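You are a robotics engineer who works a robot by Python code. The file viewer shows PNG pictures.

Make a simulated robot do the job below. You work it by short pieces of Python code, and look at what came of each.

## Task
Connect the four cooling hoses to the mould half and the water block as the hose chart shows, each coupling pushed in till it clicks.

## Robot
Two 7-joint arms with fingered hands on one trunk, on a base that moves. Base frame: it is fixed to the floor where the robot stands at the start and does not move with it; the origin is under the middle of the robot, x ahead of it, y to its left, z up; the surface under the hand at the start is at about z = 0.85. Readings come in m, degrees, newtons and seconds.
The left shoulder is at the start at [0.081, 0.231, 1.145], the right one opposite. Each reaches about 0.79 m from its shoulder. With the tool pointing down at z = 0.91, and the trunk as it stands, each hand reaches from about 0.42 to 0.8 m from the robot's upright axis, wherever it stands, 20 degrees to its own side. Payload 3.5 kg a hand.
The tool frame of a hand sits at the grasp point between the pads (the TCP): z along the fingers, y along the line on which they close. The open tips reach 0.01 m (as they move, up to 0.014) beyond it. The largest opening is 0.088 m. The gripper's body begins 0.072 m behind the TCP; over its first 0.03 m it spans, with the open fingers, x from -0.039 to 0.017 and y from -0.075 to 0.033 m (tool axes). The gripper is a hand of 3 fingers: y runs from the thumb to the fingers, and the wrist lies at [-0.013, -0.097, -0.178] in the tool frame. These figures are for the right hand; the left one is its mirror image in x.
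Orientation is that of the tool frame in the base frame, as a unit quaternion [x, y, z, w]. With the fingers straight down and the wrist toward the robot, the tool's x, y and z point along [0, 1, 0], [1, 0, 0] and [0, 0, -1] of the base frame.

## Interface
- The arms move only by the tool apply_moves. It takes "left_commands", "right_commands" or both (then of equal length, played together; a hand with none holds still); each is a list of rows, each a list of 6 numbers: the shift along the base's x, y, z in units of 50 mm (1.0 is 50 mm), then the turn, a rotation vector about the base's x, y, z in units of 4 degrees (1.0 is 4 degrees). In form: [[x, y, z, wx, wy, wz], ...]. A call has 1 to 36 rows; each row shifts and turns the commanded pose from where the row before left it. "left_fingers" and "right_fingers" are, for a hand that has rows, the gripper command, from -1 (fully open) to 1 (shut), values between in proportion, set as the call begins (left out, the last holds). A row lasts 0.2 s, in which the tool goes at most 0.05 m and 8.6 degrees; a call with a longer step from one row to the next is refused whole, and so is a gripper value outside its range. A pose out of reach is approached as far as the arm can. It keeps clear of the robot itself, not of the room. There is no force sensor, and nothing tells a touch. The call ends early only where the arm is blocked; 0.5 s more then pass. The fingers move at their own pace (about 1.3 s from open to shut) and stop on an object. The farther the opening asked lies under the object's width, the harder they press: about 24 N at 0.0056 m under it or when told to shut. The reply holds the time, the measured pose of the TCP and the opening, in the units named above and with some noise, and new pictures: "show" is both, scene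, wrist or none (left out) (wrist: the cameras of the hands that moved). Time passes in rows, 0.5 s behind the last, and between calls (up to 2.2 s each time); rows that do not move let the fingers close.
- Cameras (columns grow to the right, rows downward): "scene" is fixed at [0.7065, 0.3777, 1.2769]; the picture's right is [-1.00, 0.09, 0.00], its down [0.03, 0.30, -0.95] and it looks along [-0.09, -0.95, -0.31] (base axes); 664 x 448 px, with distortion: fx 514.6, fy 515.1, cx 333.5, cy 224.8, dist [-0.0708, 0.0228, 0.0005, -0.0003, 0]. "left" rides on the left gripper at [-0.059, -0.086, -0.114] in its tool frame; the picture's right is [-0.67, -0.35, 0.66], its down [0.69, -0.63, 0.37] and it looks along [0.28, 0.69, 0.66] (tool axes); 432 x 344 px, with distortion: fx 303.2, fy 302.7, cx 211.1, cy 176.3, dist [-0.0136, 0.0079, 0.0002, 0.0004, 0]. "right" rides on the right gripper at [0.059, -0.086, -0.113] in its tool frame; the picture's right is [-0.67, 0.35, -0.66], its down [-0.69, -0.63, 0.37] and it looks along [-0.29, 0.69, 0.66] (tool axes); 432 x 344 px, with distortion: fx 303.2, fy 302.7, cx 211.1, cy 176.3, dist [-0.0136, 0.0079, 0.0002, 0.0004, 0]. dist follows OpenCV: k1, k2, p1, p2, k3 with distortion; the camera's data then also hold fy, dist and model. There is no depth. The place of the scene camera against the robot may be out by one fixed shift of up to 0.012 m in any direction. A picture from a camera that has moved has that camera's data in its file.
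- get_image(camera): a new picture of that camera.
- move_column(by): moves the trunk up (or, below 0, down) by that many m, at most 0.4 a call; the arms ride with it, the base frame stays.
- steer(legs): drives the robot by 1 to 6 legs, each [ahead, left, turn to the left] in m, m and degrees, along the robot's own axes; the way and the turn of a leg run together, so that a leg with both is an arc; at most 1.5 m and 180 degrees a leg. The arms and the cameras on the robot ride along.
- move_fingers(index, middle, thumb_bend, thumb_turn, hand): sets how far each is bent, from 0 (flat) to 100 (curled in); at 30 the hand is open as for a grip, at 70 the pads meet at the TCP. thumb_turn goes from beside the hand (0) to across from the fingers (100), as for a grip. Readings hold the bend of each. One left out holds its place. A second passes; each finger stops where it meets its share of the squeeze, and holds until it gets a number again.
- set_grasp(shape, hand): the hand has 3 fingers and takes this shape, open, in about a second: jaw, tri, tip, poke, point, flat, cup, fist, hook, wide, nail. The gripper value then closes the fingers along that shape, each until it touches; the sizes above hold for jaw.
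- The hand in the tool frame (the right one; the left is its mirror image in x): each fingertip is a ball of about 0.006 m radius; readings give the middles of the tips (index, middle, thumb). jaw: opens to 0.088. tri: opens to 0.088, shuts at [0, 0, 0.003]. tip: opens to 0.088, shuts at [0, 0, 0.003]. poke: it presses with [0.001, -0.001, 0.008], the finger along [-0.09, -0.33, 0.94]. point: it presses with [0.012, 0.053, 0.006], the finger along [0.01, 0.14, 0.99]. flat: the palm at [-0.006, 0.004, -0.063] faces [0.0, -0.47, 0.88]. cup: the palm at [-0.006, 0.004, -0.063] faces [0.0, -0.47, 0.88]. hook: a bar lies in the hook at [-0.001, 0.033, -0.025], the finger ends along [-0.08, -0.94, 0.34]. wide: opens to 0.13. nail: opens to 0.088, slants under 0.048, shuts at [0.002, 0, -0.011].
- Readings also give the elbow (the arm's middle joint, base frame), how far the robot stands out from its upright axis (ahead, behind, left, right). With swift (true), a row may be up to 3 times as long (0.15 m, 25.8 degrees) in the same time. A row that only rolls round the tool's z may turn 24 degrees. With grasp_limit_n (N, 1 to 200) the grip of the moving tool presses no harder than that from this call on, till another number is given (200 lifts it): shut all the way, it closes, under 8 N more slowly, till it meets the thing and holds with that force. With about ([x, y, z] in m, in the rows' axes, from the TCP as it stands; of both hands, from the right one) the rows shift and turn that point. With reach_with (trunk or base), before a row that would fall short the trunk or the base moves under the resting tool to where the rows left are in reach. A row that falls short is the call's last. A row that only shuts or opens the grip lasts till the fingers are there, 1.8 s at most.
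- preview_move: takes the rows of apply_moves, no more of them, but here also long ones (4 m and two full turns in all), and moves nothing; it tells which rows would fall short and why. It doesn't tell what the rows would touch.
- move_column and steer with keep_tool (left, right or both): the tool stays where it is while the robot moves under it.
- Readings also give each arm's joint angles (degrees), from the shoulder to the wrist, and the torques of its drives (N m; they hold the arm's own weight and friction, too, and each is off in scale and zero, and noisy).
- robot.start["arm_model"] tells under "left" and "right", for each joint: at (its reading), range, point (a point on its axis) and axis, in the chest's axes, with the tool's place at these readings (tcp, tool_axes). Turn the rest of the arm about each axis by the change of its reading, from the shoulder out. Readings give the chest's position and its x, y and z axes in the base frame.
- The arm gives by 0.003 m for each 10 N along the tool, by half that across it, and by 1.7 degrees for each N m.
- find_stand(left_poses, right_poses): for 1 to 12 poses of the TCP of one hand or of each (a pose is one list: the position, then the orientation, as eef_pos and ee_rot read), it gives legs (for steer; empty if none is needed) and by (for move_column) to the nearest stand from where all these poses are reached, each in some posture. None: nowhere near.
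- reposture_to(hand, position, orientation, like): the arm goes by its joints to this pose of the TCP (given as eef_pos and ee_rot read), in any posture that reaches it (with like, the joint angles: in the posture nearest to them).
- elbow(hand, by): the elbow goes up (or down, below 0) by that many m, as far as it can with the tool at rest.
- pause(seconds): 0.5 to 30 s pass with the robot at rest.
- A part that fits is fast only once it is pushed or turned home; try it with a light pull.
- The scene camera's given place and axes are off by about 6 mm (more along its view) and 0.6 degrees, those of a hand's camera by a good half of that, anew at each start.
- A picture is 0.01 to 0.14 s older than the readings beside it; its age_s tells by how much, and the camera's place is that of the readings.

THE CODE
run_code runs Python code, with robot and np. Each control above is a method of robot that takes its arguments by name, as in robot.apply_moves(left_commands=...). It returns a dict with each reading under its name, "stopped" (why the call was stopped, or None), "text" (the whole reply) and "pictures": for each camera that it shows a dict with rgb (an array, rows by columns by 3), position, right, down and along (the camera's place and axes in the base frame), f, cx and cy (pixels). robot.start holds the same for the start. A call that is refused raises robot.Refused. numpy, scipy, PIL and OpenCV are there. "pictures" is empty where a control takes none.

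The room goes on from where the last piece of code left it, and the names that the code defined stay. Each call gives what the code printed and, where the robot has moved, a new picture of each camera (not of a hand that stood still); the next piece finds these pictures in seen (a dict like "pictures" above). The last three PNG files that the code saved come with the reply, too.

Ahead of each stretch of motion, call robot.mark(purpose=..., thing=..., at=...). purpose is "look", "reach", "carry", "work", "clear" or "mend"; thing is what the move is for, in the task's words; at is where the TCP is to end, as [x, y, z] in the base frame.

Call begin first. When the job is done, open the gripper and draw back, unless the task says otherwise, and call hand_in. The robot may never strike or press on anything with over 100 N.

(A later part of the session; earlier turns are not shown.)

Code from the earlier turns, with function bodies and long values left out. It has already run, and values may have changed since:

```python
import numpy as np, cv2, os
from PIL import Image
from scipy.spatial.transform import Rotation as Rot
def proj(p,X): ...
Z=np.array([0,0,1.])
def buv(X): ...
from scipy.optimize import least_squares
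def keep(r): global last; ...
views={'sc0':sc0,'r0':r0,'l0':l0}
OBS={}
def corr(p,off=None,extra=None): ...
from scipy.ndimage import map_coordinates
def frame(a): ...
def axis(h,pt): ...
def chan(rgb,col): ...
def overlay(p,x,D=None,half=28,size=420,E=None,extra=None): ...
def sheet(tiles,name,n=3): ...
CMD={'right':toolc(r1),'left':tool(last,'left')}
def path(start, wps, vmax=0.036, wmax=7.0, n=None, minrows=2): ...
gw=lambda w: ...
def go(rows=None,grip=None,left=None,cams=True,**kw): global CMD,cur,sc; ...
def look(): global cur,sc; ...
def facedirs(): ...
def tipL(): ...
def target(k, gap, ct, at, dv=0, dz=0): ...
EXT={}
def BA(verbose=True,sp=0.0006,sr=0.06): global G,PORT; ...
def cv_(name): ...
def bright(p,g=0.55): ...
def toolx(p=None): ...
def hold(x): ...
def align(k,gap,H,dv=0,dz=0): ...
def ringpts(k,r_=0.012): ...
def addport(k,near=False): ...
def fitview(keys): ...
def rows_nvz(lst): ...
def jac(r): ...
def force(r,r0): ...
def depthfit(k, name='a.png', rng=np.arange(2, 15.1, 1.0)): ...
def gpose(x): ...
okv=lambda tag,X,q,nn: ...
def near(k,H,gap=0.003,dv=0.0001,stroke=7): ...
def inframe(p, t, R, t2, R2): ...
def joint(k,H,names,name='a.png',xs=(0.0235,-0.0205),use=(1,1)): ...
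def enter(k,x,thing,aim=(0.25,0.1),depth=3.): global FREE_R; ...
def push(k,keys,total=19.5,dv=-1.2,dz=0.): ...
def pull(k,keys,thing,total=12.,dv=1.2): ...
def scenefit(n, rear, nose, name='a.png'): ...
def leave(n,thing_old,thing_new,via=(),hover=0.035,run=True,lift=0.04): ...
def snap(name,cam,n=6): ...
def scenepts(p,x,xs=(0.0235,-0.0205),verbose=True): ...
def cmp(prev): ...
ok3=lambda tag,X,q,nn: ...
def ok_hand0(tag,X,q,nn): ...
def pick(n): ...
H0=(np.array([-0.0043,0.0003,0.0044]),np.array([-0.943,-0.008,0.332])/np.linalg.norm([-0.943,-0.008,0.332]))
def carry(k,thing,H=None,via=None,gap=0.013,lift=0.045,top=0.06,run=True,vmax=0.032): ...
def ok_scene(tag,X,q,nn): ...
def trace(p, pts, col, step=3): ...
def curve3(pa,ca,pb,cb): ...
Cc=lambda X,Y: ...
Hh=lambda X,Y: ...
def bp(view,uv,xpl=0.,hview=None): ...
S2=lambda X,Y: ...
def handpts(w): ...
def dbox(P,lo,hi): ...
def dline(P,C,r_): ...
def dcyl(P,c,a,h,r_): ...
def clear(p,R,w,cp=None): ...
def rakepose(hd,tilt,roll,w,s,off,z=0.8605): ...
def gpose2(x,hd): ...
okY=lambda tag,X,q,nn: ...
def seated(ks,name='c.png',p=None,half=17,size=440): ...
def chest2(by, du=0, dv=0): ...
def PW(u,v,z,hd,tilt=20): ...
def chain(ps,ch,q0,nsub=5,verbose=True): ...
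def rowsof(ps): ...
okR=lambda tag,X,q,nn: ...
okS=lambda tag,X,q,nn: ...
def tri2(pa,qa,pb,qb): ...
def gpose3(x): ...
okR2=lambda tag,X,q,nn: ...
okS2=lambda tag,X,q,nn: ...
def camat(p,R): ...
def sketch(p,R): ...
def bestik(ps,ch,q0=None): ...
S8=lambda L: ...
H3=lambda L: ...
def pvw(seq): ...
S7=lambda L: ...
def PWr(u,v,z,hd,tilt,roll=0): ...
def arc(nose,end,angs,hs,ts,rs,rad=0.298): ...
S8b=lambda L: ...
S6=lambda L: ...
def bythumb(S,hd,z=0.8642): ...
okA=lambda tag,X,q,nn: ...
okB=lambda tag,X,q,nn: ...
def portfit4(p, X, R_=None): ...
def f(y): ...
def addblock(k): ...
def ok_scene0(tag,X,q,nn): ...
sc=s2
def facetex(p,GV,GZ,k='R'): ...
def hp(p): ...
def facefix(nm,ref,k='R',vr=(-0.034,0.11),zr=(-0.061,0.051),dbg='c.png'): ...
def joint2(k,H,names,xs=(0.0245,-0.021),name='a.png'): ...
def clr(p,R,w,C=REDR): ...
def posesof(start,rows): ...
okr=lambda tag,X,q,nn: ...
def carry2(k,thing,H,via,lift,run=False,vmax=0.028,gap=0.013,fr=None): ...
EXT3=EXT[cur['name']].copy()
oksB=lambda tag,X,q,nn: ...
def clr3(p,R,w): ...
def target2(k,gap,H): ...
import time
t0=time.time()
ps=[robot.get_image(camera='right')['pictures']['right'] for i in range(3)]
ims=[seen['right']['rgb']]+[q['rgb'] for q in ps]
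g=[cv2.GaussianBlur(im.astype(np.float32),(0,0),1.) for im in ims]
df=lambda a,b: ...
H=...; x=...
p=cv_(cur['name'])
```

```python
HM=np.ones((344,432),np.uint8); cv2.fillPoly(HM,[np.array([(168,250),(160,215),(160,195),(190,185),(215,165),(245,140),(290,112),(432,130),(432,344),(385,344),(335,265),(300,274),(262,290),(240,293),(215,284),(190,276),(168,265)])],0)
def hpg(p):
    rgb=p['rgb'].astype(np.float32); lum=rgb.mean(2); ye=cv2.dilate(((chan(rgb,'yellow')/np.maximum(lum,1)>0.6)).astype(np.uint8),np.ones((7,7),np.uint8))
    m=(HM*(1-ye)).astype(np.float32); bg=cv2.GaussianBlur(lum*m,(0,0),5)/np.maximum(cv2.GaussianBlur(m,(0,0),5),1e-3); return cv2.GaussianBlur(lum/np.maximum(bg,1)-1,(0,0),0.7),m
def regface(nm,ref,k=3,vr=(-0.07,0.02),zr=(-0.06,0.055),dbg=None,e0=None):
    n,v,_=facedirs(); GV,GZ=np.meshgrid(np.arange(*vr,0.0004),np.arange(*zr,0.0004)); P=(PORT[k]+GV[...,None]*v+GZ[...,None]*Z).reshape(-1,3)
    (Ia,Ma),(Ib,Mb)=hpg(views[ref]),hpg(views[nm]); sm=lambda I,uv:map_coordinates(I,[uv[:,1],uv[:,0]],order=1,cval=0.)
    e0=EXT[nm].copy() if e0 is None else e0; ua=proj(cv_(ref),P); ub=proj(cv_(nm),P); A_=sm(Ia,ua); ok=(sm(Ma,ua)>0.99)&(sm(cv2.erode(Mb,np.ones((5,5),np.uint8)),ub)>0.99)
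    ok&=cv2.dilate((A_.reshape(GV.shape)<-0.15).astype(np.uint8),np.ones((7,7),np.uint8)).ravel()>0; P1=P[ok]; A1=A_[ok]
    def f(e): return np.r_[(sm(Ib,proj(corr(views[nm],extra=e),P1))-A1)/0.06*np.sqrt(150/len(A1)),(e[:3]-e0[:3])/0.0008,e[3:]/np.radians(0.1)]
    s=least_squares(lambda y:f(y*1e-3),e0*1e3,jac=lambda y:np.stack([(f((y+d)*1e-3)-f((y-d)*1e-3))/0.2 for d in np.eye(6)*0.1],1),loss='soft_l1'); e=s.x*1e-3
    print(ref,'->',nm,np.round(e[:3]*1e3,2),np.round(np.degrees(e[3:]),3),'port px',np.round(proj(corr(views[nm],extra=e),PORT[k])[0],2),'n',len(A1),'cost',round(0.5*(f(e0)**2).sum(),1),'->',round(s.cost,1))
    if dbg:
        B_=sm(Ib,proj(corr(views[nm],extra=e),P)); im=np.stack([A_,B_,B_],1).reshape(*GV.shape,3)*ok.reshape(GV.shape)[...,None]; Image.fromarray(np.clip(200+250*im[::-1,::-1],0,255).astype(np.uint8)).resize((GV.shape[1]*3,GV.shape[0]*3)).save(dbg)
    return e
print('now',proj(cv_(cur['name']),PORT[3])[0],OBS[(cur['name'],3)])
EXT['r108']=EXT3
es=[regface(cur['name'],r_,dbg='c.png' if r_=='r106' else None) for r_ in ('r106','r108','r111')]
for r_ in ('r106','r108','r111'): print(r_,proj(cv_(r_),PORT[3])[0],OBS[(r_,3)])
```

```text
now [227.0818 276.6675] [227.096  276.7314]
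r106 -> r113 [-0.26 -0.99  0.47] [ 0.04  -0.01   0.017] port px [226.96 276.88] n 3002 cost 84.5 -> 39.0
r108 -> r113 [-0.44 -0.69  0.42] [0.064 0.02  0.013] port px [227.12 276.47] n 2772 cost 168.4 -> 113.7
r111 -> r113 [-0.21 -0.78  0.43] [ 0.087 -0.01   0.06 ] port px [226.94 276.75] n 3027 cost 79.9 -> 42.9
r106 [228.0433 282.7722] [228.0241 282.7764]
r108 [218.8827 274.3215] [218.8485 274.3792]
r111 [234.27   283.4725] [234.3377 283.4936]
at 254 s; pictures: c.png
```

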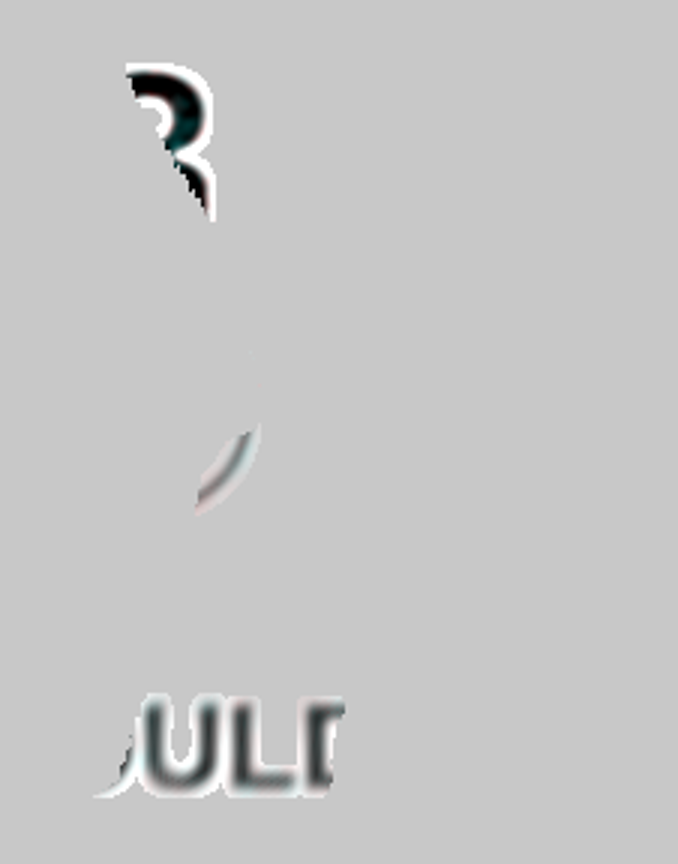

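```python
EXT[cur['name']]=np.mean([es[0],es[2],EXT[cur['name']]],0)
Hs=(np.array([-0.0050,-0.0008,-0.0003]),np.array([-0.904,-0.099,0.416])); x=joint(3,Hs,[cur['name']],name=None,xs=(0.0235,-0.0205)); H=hold(x)
n,v,_=facedirs(); d=(x[:3]+axis(x[3],x[4])*tipL()-PORT[3])*1e3; dv=0.15-d@v; dz=0.05-d[2]; print(dv,dz,-d@n)
CMD['right']=toolx(); prev=cur['name']
go(rows_nvz([(-0.3,dv*0.6,dz*0.6),(0.3,dv*0.4,dz*0.4),(1.4,0,0)]))
fitview([]); addport(3,True); fitview([3]); e1=regface(cur['name'],'r106'); e2=regface(cur['name'],'r111'); EXT[cur['name']]=np.mean([e1,e2,EXT[cur['name']]],0)
x=joint(3,H,[cur['name']],xs=(0.0225,-0.0205))
scenepts(cv_(sc['name']),x,(0.0225,-0.0205))
```

```text
[117, 11] [0.22, 0.19] [-0.1  0.8]
tip rel port: gap 3.5 left -2.71 up -1.90 mm; yaw -4.4 pitch -6.3
  fingers (along,left,up) mm [[-9.6, 11.1, -6.7], [3.2, 12.5, -1.1], [-1.5, -13.7, -3.6]] radial [12.9 12.6 14.2]
  hold (array([-0.0053, -0.0005, -0.0001]), array([-0.9021, -0.1156,  0.4158]))
2.8628090326168865 1.948301033461891 3.5394984535564165
  moving right 59
  moving right 55
  moving right 39
  moving right 78
r114 t 254.9 stopped None uvz [ 0.8564 -0.3384  0.9164] err mm [ 2.6 -1.3 -1.7] deg [-0.08  0.04  0.08] w 0.0134
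  tips [[0.0052, 0.0128, 0.0027], [-0.0099, 0.0119, 0.0041], [0.0004, -0.014, 0.0016]] q [82.0, 49.5, -22.2, 72.1, 123.9, -108.3, -31.3] tau [14.6, 6.44, 4.87, 2.21, 0.19, 0.33, 0.02]
view fix mm [ 0.36 -0.31 -0.99] cost 0.0
port 3 [221.4907 278.8456] [-2.75  0.21] 35 0.029
view fix mm [ 0.69 -2.09 -0.4 ] cost 8.6
r106 -> r114 [ 0.86 -2.85 -0.59] [-0.022  0.013  0.034] port px [221.27 279.32] n 3537 cost 320.0 -> 23.2
r111 -> r114 [ 0.94 -2.56 -0.63] [0.049 0.003 0.069] port px [221.25 279.18] n 3564 cost 240.0 -> 32.2
[114, 14] [0.16, 0.26] [-0.1  0.2]
tip rel port: gap 1.8 left 0.27 up 1.24 mm; yaw -3.5 pitch -3.7
  fingers (along,left,up) mm [[-7.5, 11.5, -8.2], [7.0, 12.1, -3.8], [-0.8, -14.7, -5.1]] radial [14.1 12.7 15.6]
  hold (array([-0.005 , -0.001 , -0.0005]), array([-0.9217, -0.1029,  0.3739]))
   scene pt b 0.0225 [268.83 252.61] off -0.02 width px 3.55
   scene pt b -0.0205 [289.3  253.17] off -0.06 width px 4.22
at 258 s; pictures: scene, a.png
```

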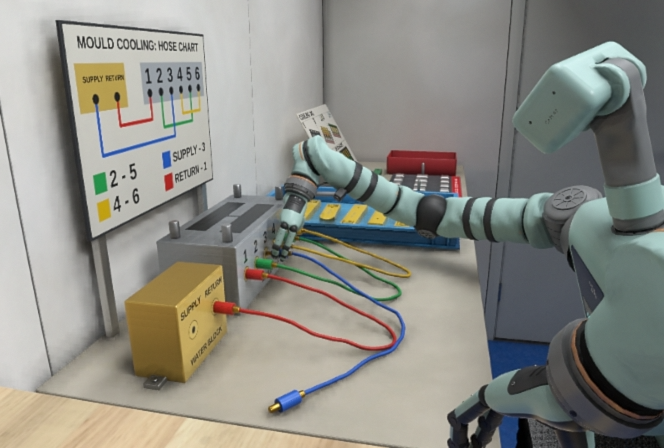

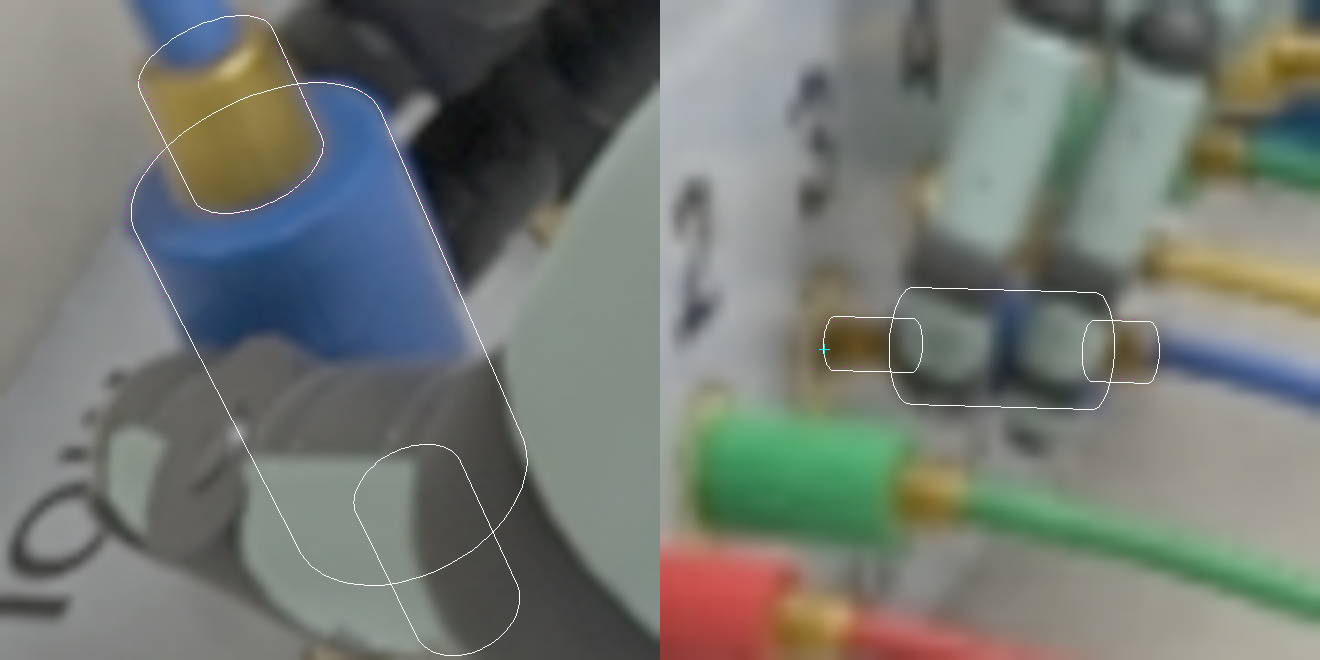

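```python
ps=[robot.get_image(camera='right')['pictures']['right'] for i in range(4)]
print([buv(np.array(q['position'])) for q in ps]); print('r114',buv(views['r114']['position']))
ims=[q['rgb'] for q in ps]
g=[cv2.GaussianBlur(im.astype(np.float32),(0,0),1.) for im in ims]; print([float(abs(a-g[-1]*a.mean()/g[-1].mean()).max()) for a in g])
df=lambda a,b:np.clip(128+3*(a-b*a.mean()/b.mean()),0,255).astype(np.uint8)
g0=cv2.GaussianBlur(views['r114']['rgb'].astype(np.float32),(0,0),1.)
Image.fromarray(np.vstack([np.hstack([views['r114']['rgb'],ims[-1]]),np.hstack([df(g0,g[3]),df(g[0],g[3])])])).resize((1296,1032),Image.LANCZOS).save('a.png')
print(last['text'])
```

```text
[array([ 0.7677, -0.427 ,  1.0066]), array([ 0.7677, -0.427 ,  1.0066]), array([ 0.7677, -0.427 ,  1.0066]), array([ 0.7677, -0.427 ,  1.0066])]
r114 [ 0.7677 -0.4271  1.0066]
[2.42425537109375, 3.026763916015625, 2.570281982421875, 1.52587890625e-05]
time_s: 254.9
left_eef_pos: [0.5394, 0.0966, 0.9904]
left_ee_rot: [0.958, 0.282, -0.04, -0.025]
left_width: 0.0879
left_shape: jaw
left_bend: [30.0, 30.0, 30.0, 97.0]
left_fingertips: [[-0.0049, 0.0487, 0.0018], [0.009, 0.0504, 0.0026], [0.0002, -0.0499, 0.0013]]
left_joint angles: [137.9, 147.3, -85.1, 131.2, 162.8, -109.6, 18.1]
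left_joint torques: [-0.8, -4.71, 3.47, -2.2, 0.19, 0.2, -0.08]
left_elbow: [0.2937, 0.2977, 1.0177]
right_eef_pos: [0.7156, -0.5782, 0.9183]
right_ee_rot: [0.13, 0.979, -0.021, 0.158]
right_width: 0.0134
right_shape: jaw
right_bend: [64.0, 64.0, 63.0, 100.0]
right_fingertips: [[0.0052, 0.0128, 0.0027], [-0.0099, 0.0119, 0.0041], [0.0004, -0.014, 0.0016]]
right_joint angles: [82.0, 49.5, -22.2, 72.1, 123.9, -108.3, -31.3]
right_joint torques: [14.6, 6.44, 4.87, 2.21, 0.19, 0.33, 0.02]
right_elbow: [0.3889, -0.665, 0.9597]
right joints allow a turn about the tool's z of: [140.0, -70.0]
trunk travel left (down, up): [-0.102, 0.352]
robot x, y, heading: [0.1417, -0.1819, -18.3]
stands out: [0.688, 0.261, 0.571, 0.458]
chest position: [0.2065, -0.203, 1.0124]
chest axes: [[0.9003, -0.2915, -0.3231], [0.3078, 0.9514, -0.0007], [0.3076, -0.0988, 0.9464]]
at 260 s; pictures: a.png
```

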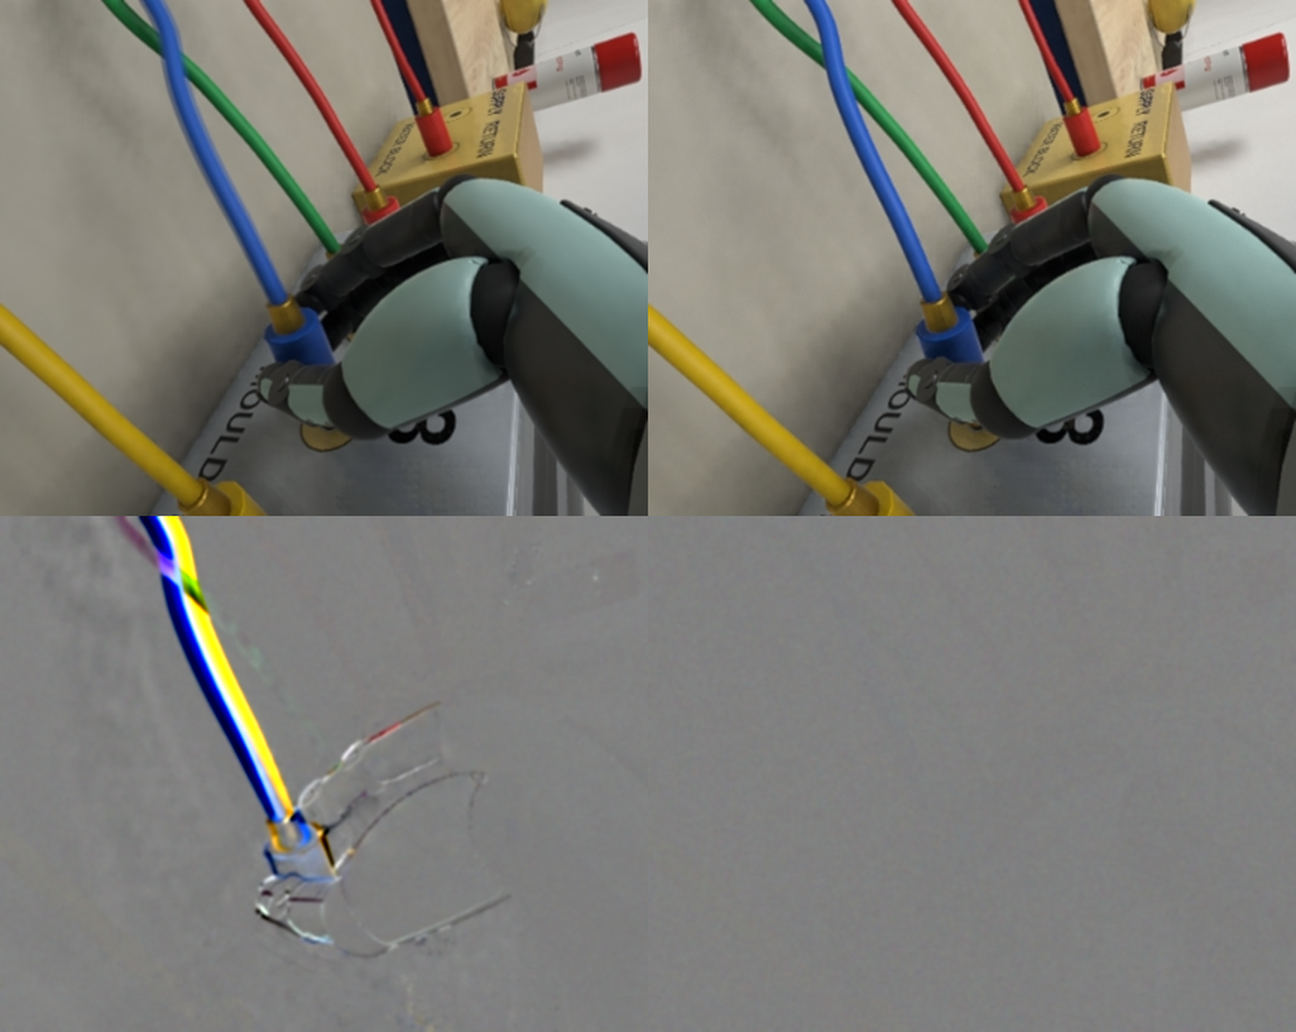

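```python
ep=EXT[cur['name']].copy(); look(); EXT[cur['name']]=ep
addport(3,True); e1=regface(cur['name'],'r106'); e2=regface(cur['name'],'r111'); EXT[cur['name']]=np.mean([e1,e2],0); print(proj(cv_(cur['name']),PORT[3]))
for H_ in (Hs,H):
    x=joint(3,H_,[cur['name']],xs=(0.0225,-0.0205))
scenepts(cv_(sc['name']),x,(0.0225,-0.0205)); scenepts(cv_(sc['name']),x,(0.0205,-0.0215))
p=cv_(cur['name']); sheet([overlay(bright(p),x,half=80,size=900,extra=ringpts(3))],'b.png',1)
```

```text
r115 t 254.9 stopped None uvz [ 0.8563 -0.3383  0.9164] err mm [ 2.5 -1.2 -1.7] deg [-0.07  0.04  0.08] w 0.0134
  tips [[0.0052, 0.0128, 0.0027], [-0.0099, 0.0119, 0.0041], [0.0004, -0.014, 0.0016]] q [82.0, 49.5, -22.2, 72.1, 123.9, -108.3, -31.3] tau [14.6, 6.44, 4.87, 2.21, 0.19, 0.33, 0.02]
port 3 [221.499  278.8558] [-2.64  0.21] 38 0.029
r106 -> r115 [ 0.86 -2.77 -0.62] [-0.023  0.005  0.033] port px [221.26 279.32] n 3596 cost 28.6 -> 22.2
r111 -> r115 [ 0.93 -2.54 -0.65] [0.03  0.    0.078] port px [221.24 279.18] n 3632 cost 39.4 -> 29.8
[[221.2523 279.2486]]
[116, 14] [0.24, 0.4] [-0.2  0.5]
tip rel port: gap 1.6 left -0.52 up 0.49 mm; yaw -6.6 pitch -5.9
  fingers (along,left,up) mm [[-8.1, 10.4, -8.8], [6.2, 11.8, -3.9], [-0.1, -15.4, -5.4]] radial [13.6 12.4 16.3]
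  hold (array([-0.0056, -0.0004, -0.0006]), array([-0.9001, -0.155 ,  0.4071]))
[117, 13] [0.28, 0.36] [-0.3  0.6]
tip rel port: gap 1.3 left -0.51 up 0.53 mm; yaw -7.0 pitch -5.5
  fingers (along,left,up) mm [[-8.5, 10.1, -8.6], [5.8, 11.6, -3.8], [-0.3, -15.7, -5.2]] radial [13.3 12.2 16.5]
  hold (array([-0.0058, -0.0002, -0.0003]), array([-0.9024, -0.1623,  0.3992]))
   scene pt b 0.0225 [268.68 252.75] off -0.04 width px 3.53
   scene pt b -0.0205 [288.54 253.67] off 0.44 width px 2.22
   scene pt b 0.0205 [269.59 252.84] off 0.03 width px 3.67
   scene pt b -0.0215 [289.02 253.09] off -0.14 width px 3.15
at 260 s; pictures: a.png, b.png
```

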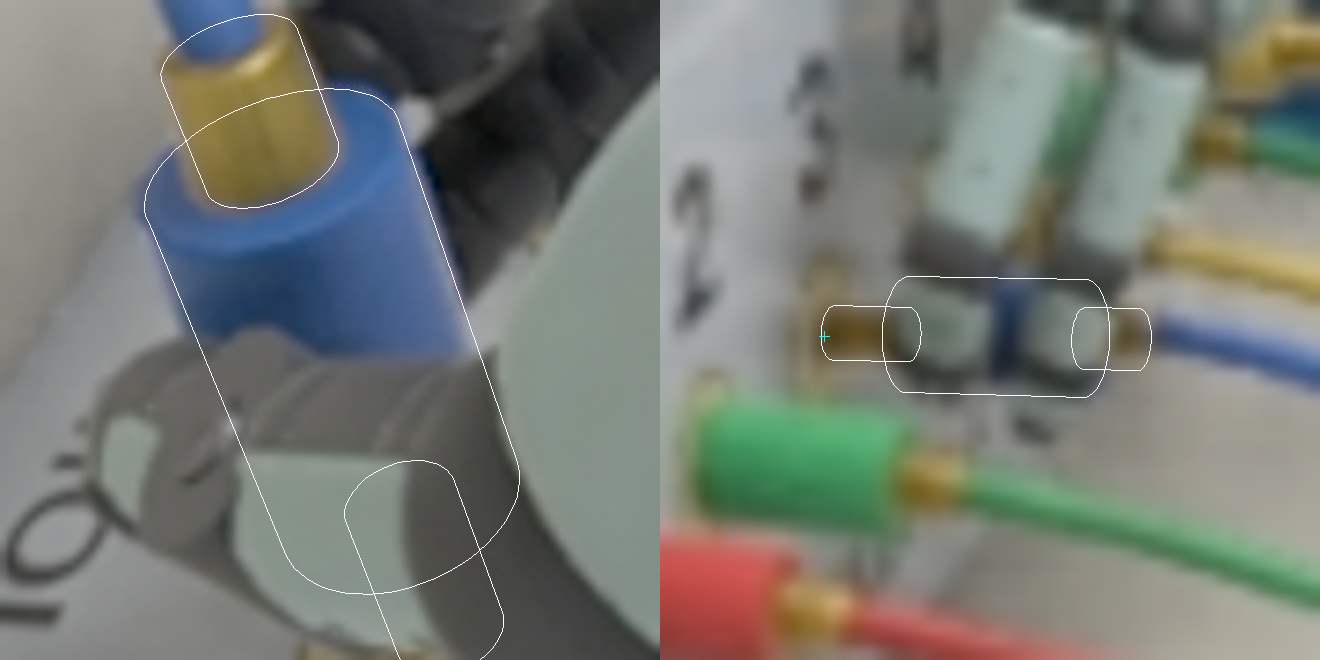

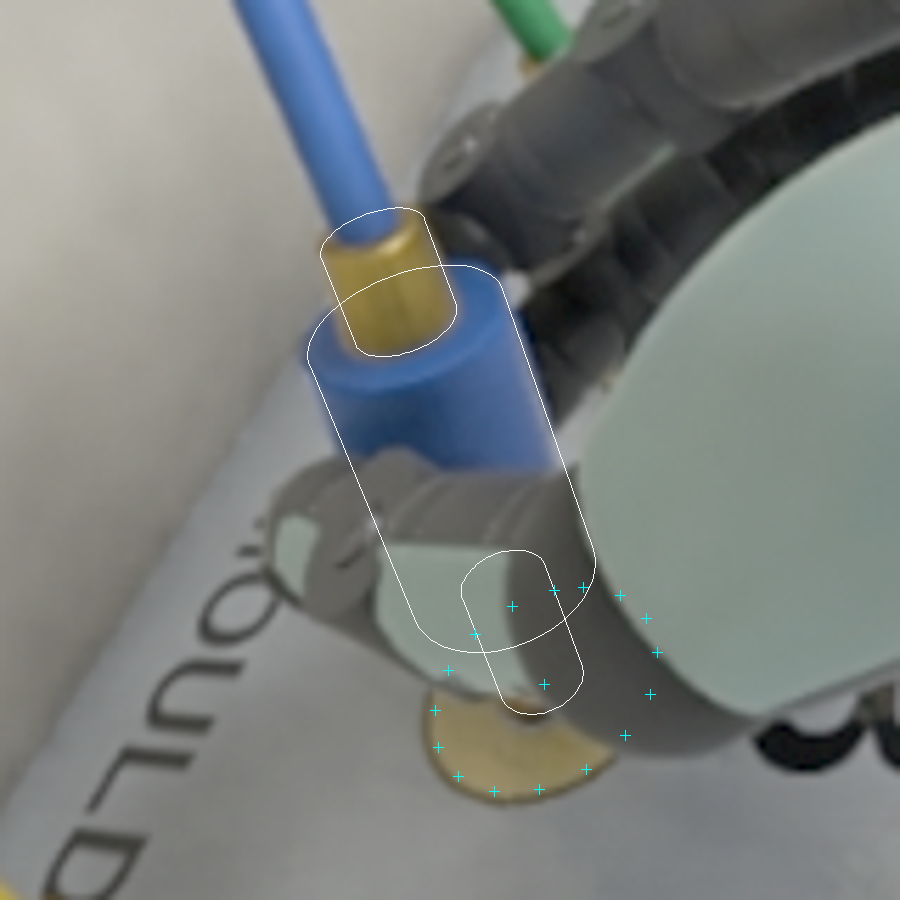

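```python
H=hold(x); enter(3,x,'blue hose coupling at port 3',aim=(0.15,0.0),depth=4.2)
fitview([]); 
try:
    addport(3,True); fitview([3])
except Exception as e: print('no ring')
e1=regface(cur['name'],'r115'); EXT[cur['name']]=e1
x=joint(3,H,[cur['name']],xs=(0.0195,-0.0215))
p=cv_(cur['name']); sheet([overlay(bright(p),x,half=80,size=900,extra=ringpts(3))],'b.png',1)
```

```text
trim 0.66 -0.53
r116 t 261.0 stopped None uvz [ 0.8598 -0.3362  0.9165] err mm [-0.  -0.  -0.8] deg [ 0.08 -0.05  0.03] w 0.0143
  tips [[0.0052, 0.0128, 0.0027], [-0.0092, 0.0118, 0.0032], [0.0004, -0.014, 0.0016]] q [82.7, 48.8, -22.4, 70.3, 123.4, -108.3, -32.2] tau [14.41, 6.28, 4.84, 1.96, -0.09, 0.34, -0.05]
force [ 2.  -0.  -0.7]
view fix mm [ 0.11 -0.41 -0.26] cost 0.0
port 3 [217.9    276.1005] [-1.4   0.01] 35 0.034
view fix mm [ 0.43 -1.06 -0.05] cost 1.3
r115 -> r116 [ 0.48 -1.54 -0.57] [-0.015 -0.008 -0.067] port px [217.81 276.36] n 3402 cost 93.4 -> 36.3
[116, 8] [0.26, 0.31] [-0.4  0.8]
tip rel port: gap -3.1 left 0.97 up 0.36 mm; yaw -6.3 pitch -4.9
  fingers (along,left,up) mm [[-9.5, 11.1, -8.1], [3.9, 12.2, -2.8], [-1.6, -14.8, -4.8]] radial [13.7 12.5 15.5]
  hold (array([-0.0059, -0.0004, -0.0002]), array([-0.9072, -0.1506,  0.3929]))
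at 261 s; pictures: scene, right, a.png, b.png
```

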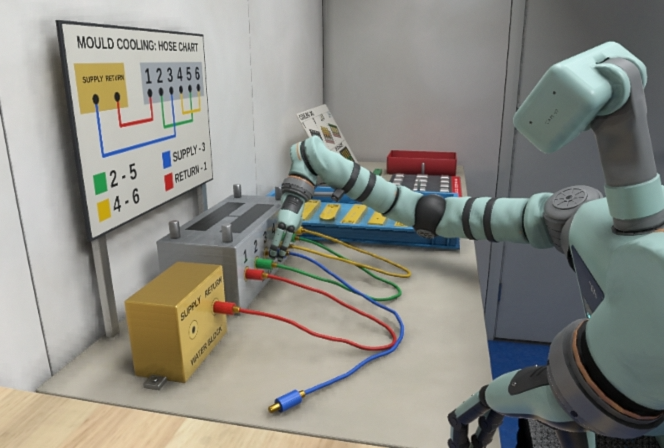

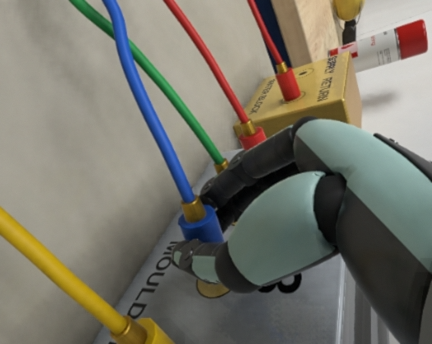

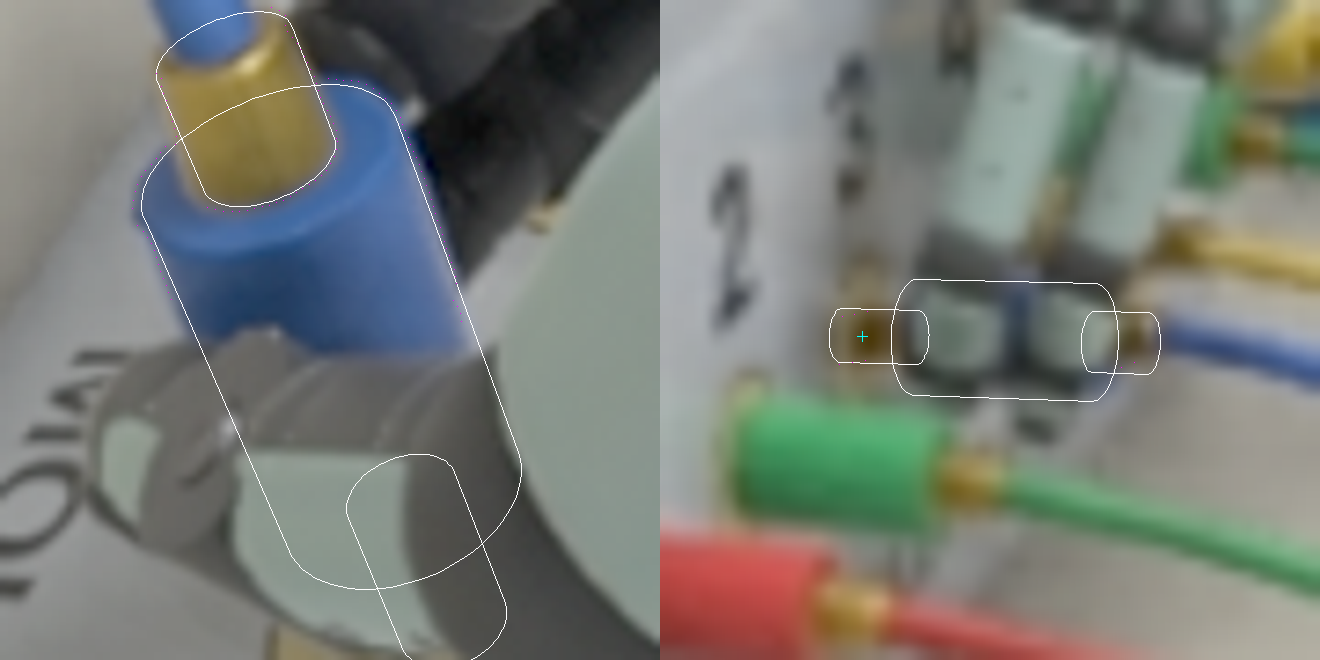

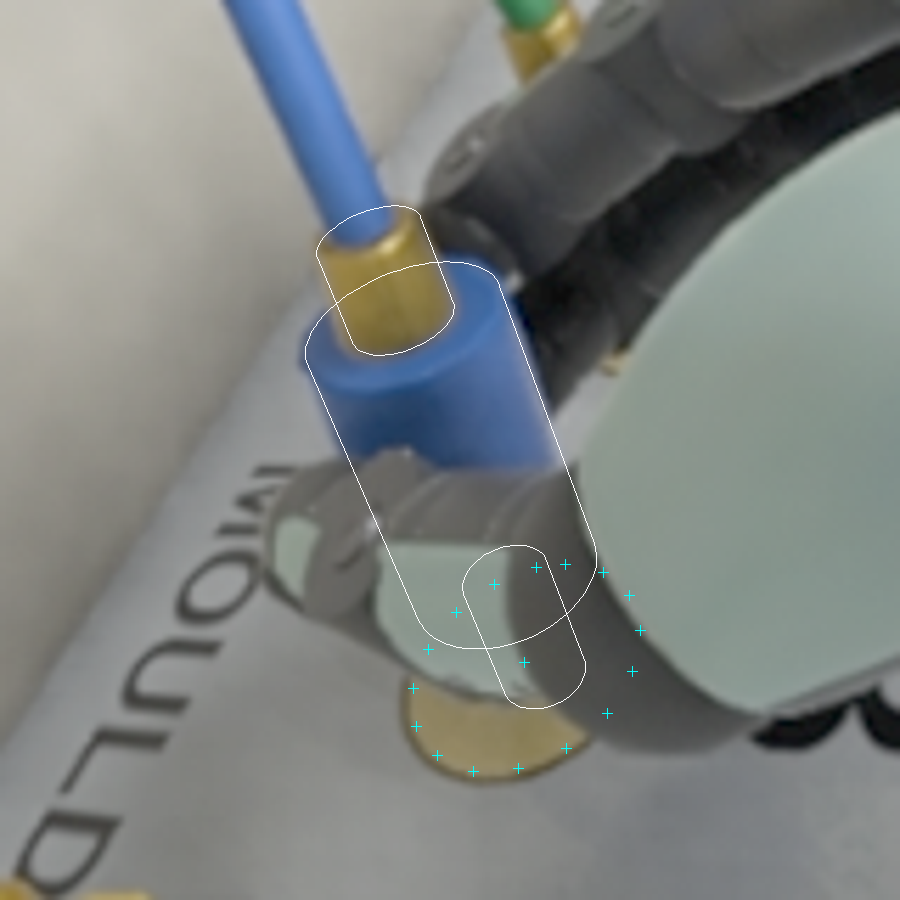

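```python
ax_=np.array([-0.903,-0.132,0.408]); Hm=(np.array([-0.0055,-0.0006,-0.0004]),ax_/np.linalg.norm(ax_))
st=toolx(); CMD['right']=st; tp,tR=align(3,-0.005,Hm,dv=0.0003)
rows=path(st,[(tp,tR)],n=3,minrows=3); print(buv(tp-st[0])*1e3,np.degrees(buv(Rot.from_matrix(tR@st[1].T).as_rotvec()))); print(clr3(tp+n*0.012,tR,0.016))
go(rows); print('force',force(last,FREE_R)); fitview([])
e1=regface(cur['name'],'r116'); EXT[cur['name']]=e1
x=depthfit(3)
```

```text
[ 2.2584 -3.9866 -3.3001] [-0.0278 -5.8499  5.1832]
mould 3 mid | table 51 ind | c2 13 ind | c4 17 thu | c5 63 thu | g 21 ind | y 29 thu
  moving right 66
r117 t 262.0 stopped None uvz [ 0.8611 -0.3402  0.9138] err mm [ 0.2 -0.7 -0.3] deg [-0.06  0.    0.16] w 0.0144
  tips [[0.0052, 0.0128, 0.0027], [-0.0092, 0.0118, 0.0032], [-0.0001, -0.0127, 0.0024]] q [79.9, 48.6, -19.4, 72.4, 122.1, -107.2, -40.7] tau [14.46, 6.68, 5.19, 1.5, -0.54, 0.38, -0.09]
force [ 4.9 -0.8 -0.7]
view fix mm [-0.04 -0.22  0.14] cost 0.0
r116 -> r117 [ 0.18 -0.51  0.47] [-0.004  0.004 -0.084] port px [218.01 271.5 ] n 2604 cost 510.7 -> 30.3
search 5.0 [119, 6] [0.24, 0.1]
tip rel port: gap -3.9 left 0.23 up 0.18 mm; yaw 1.1 pitch -0.5
  fingers (along,left,up) mm [[-8.6, 12.1, -8.1], [4.7, 12.7, -2.6], [-1.0, -12.7, -5.3]] radial [14.6 13.  13.7]
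at 262 s; pictures: scene, right, a.png
```

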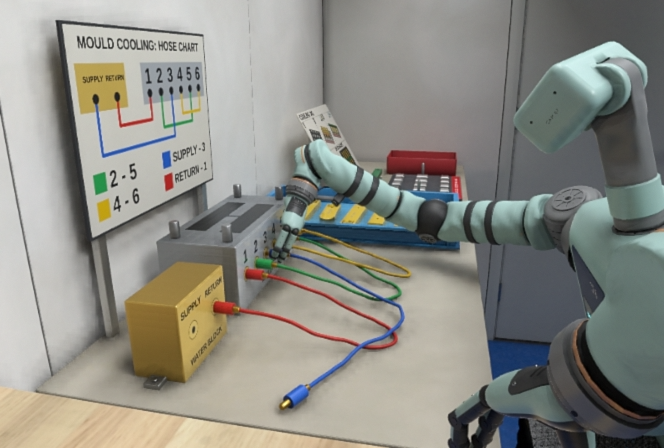

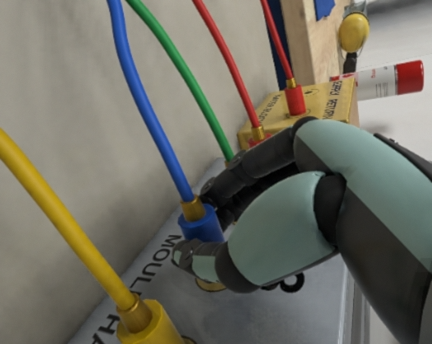

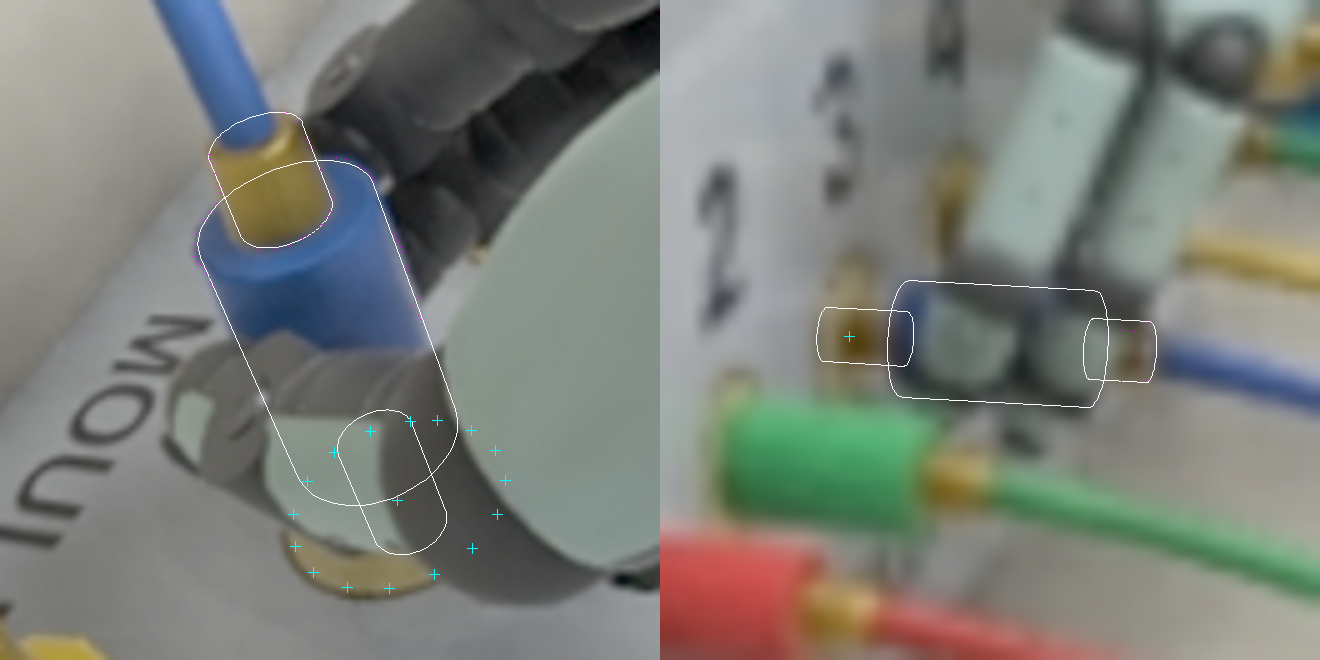

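```python
prev=cur['name']; total=15.5; CMD['right']=toolx()
robot.mark(purpose='work',thing='blue hose coupling at port 3',at=list(map(float,CMD['right'][0]+n*0.009)))
go(rows_nvz([(total*f,-0.6*f,-0.5*f) for f in (0.15,0.2,0.2,0.2,0.15,0.1)])); print('force',force(last,FREE_R)); fitview([])
e1=regface(cur['name'],prev,dbg='c.png'); EXT[cur['name']]=e1
x=depthfit(3); seated([2,3,4],name='b.png',half=20,size=440)
```

```text
r118 t 263.9 stopped None uvz [ 0.8751 -0.3409  0.9131] err mm [-1.3 -0.7 -0.2] deg [-0.09  0.08  0.1 ] w 0.0149
  tips [[0.0052, 0.0128, 0.0027], [-0.0093, 0.0124, 0.0038], [0.002, -0.0119, 0.0015]] q [82.4, 46.7, -19.8, 66.5, 121.4, -107.8, -43.5] tau [16.58, 8.36, 5.98, 1.65, -1.01, 0.91, -0.29]
force [10.5 -1.6  2.2]
view fix mm [-0.31 -0.    0.17] cost 0.0
r117 -> r118 [ 0.87 -0.75  0.48] [-0.024  0.042  0.059] port px [210.74 252.09] n 2563 cost 2296.7 -> 25.3
search 10.0 [157, 5] [0.19, 0.03]
tip rel port: gap -9.2 left 0.44 up 0.50 mm; yaw 1.3 pitch -0.1
  fingers (along,left,up) mm [[0.0, 11.2, -8.9], [13.7, 12.5, -4.0], [5.3, -13.0, -6.2]] radial [14.4 13.1 14.4]
at 264 s; pictures: scene, right, c.png, a.png, b.png
```

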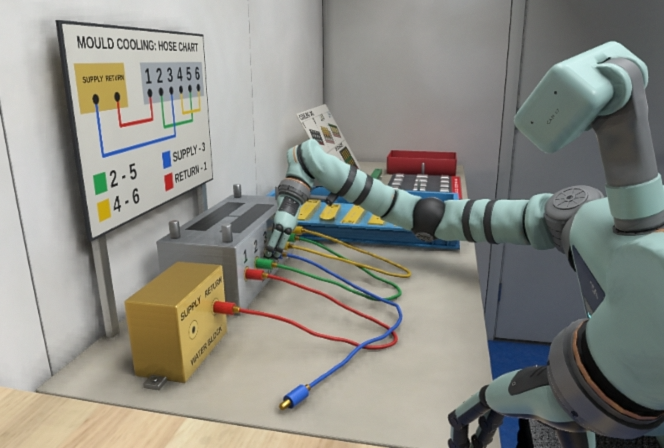

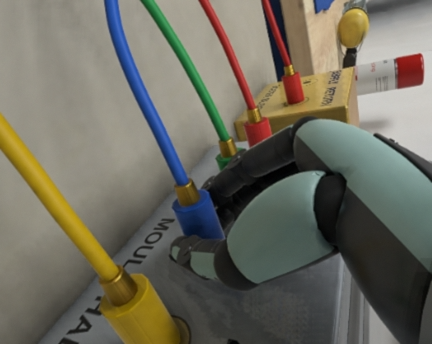

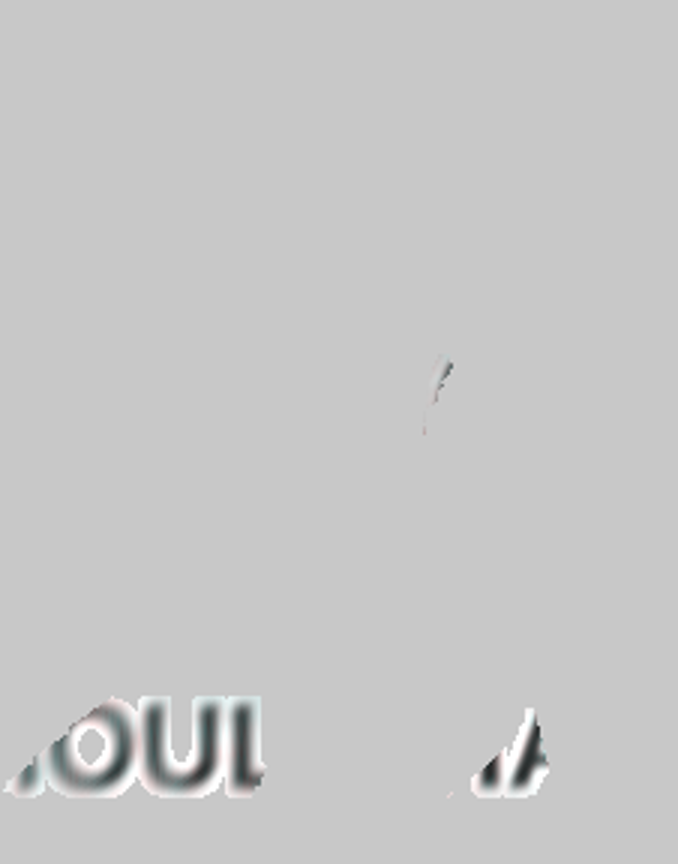

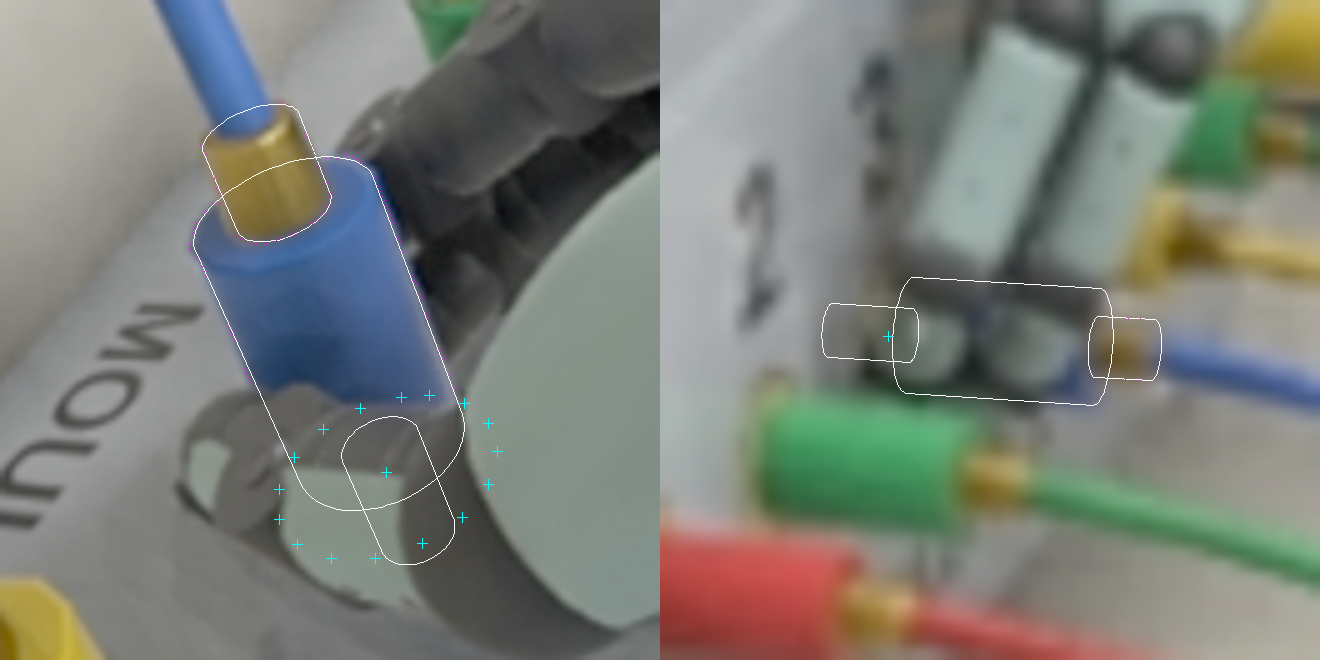

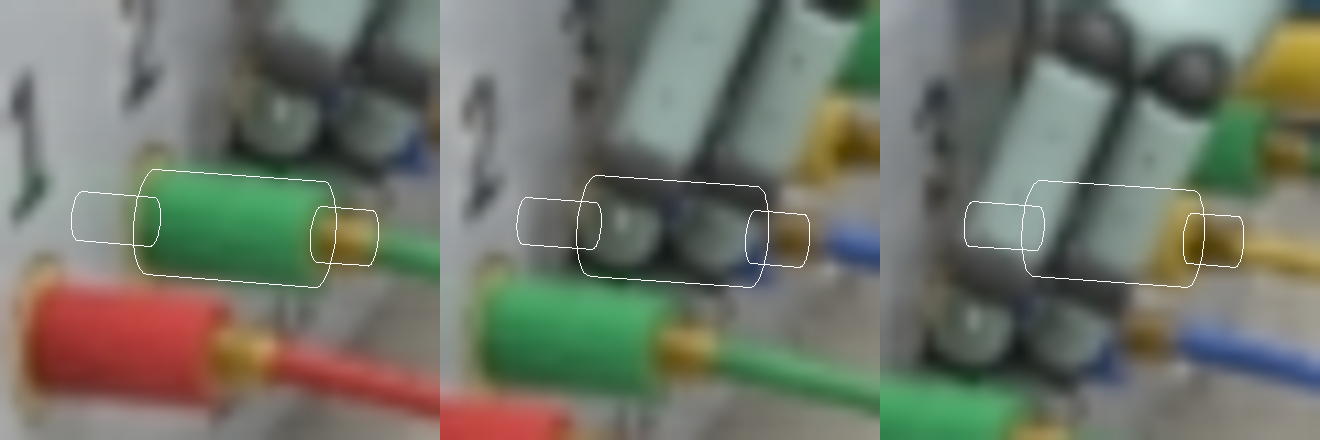

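```python
xc=x.copy(); st=toolx(); n,v,yd=facedirs()
Hr=(np.array([-0.0068,0.0004,0.0043]),H0[1]); tp,tR=target(3,-0.009,*Hr); print(buv(tp),buv(tp-st[0])*1e3, clr3(tp,tR,0.027))
tips_=np.array([[0.005,0.013,0.003],[-0.009,0.013,0.003],[0,-0.012,0.002]]); print(np.round(((tips_@tR.T+tp)-(PORT[3]+n*(0.009-tipL())))@frame(n)*1e3,1))
# the commanded pose lies ahead of the loaded hand
lag=np.array(buv(CMD['right'][0]-st[0]))*1e3; print('lag',lag)
st2=(CMD['right'][0]-0.003*n,CMD['right'][1])
rows=rows_nvz([(-3,0,0),(0,0,0)])+path(st2,[(tp,tR)],n=2,minrows=2)
robot.mark(purpose='mend',thing='blue hose coupling at port 3',at=list(map(float,tp)))
go(rows,grip=gw(0.027)); fitview([]); e1=regface(cur['name'],'r117'); EXT[cur['name']]=e1; print('force',force(last,FREE_R))
x=depthfit(3); print(hold(x))
```

```text
[ 0.8619 -0.3402  0.9185] [-13.0924  -0.4116   4.809 ] mould 12 mid | table 56 ind | c2 11 ind | c4 12 thu | c5 61 thu | g 18 ind | y 21 thu
[[-11.7  12.5  -2.7]
 [  1.5  12.6   2. ]
 [ -7.1 -12.5  -0.1]]
lag [ 1.4572 -0.4171 -0.3892]
r119 t 265.2 stopped None uvz [ 0.8621 -0.3415  0.9179] err mm [ 0.2 -1.3 -0.6] deg [0.13 0.11 0.14] w 0.0277
  tips [[0.0061, 0.0194, 0.0033], [-0.0097, 0.0201, 0.0025], [0.0019, -0.0199, 0.0019]] q [82.1, 49.3, -21.8, 71.0, 121.7, -106.7, -32.2] tau [15.03, 5.49, 4.7, 1.9, 0.3, 0.24, -0.01]
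view fix mm [0.22 0.83 0.06] cost 0.0
r117 -> r119 [ 0.8   0.5  -0.22] [-0.041 -0.043 -0.038] port px [216.76 260.68] n 2229 cost 190.0 -> 24.0
force [-0.6  0.4 -0.5]
search 10.0 [118, 5] [0.3, 0.13]
tip rel port: gap -9.5 left 0.12 up -0.00 mm; yaw 0.1 pitch -0.3
  fingers (along,left,up) mm [[-12.9, 17.5, -4.2], [1.7, 18.3, 1.9], [-9.1, -21.8, -1.5]] radial [18.  18.4 21.8]
(array([-0.0065,  0.0021,  0.004 ]), array([-0.9418, -0.0092,  0.336 ]))
at 265 s; pictures: scene, right, a.png
```

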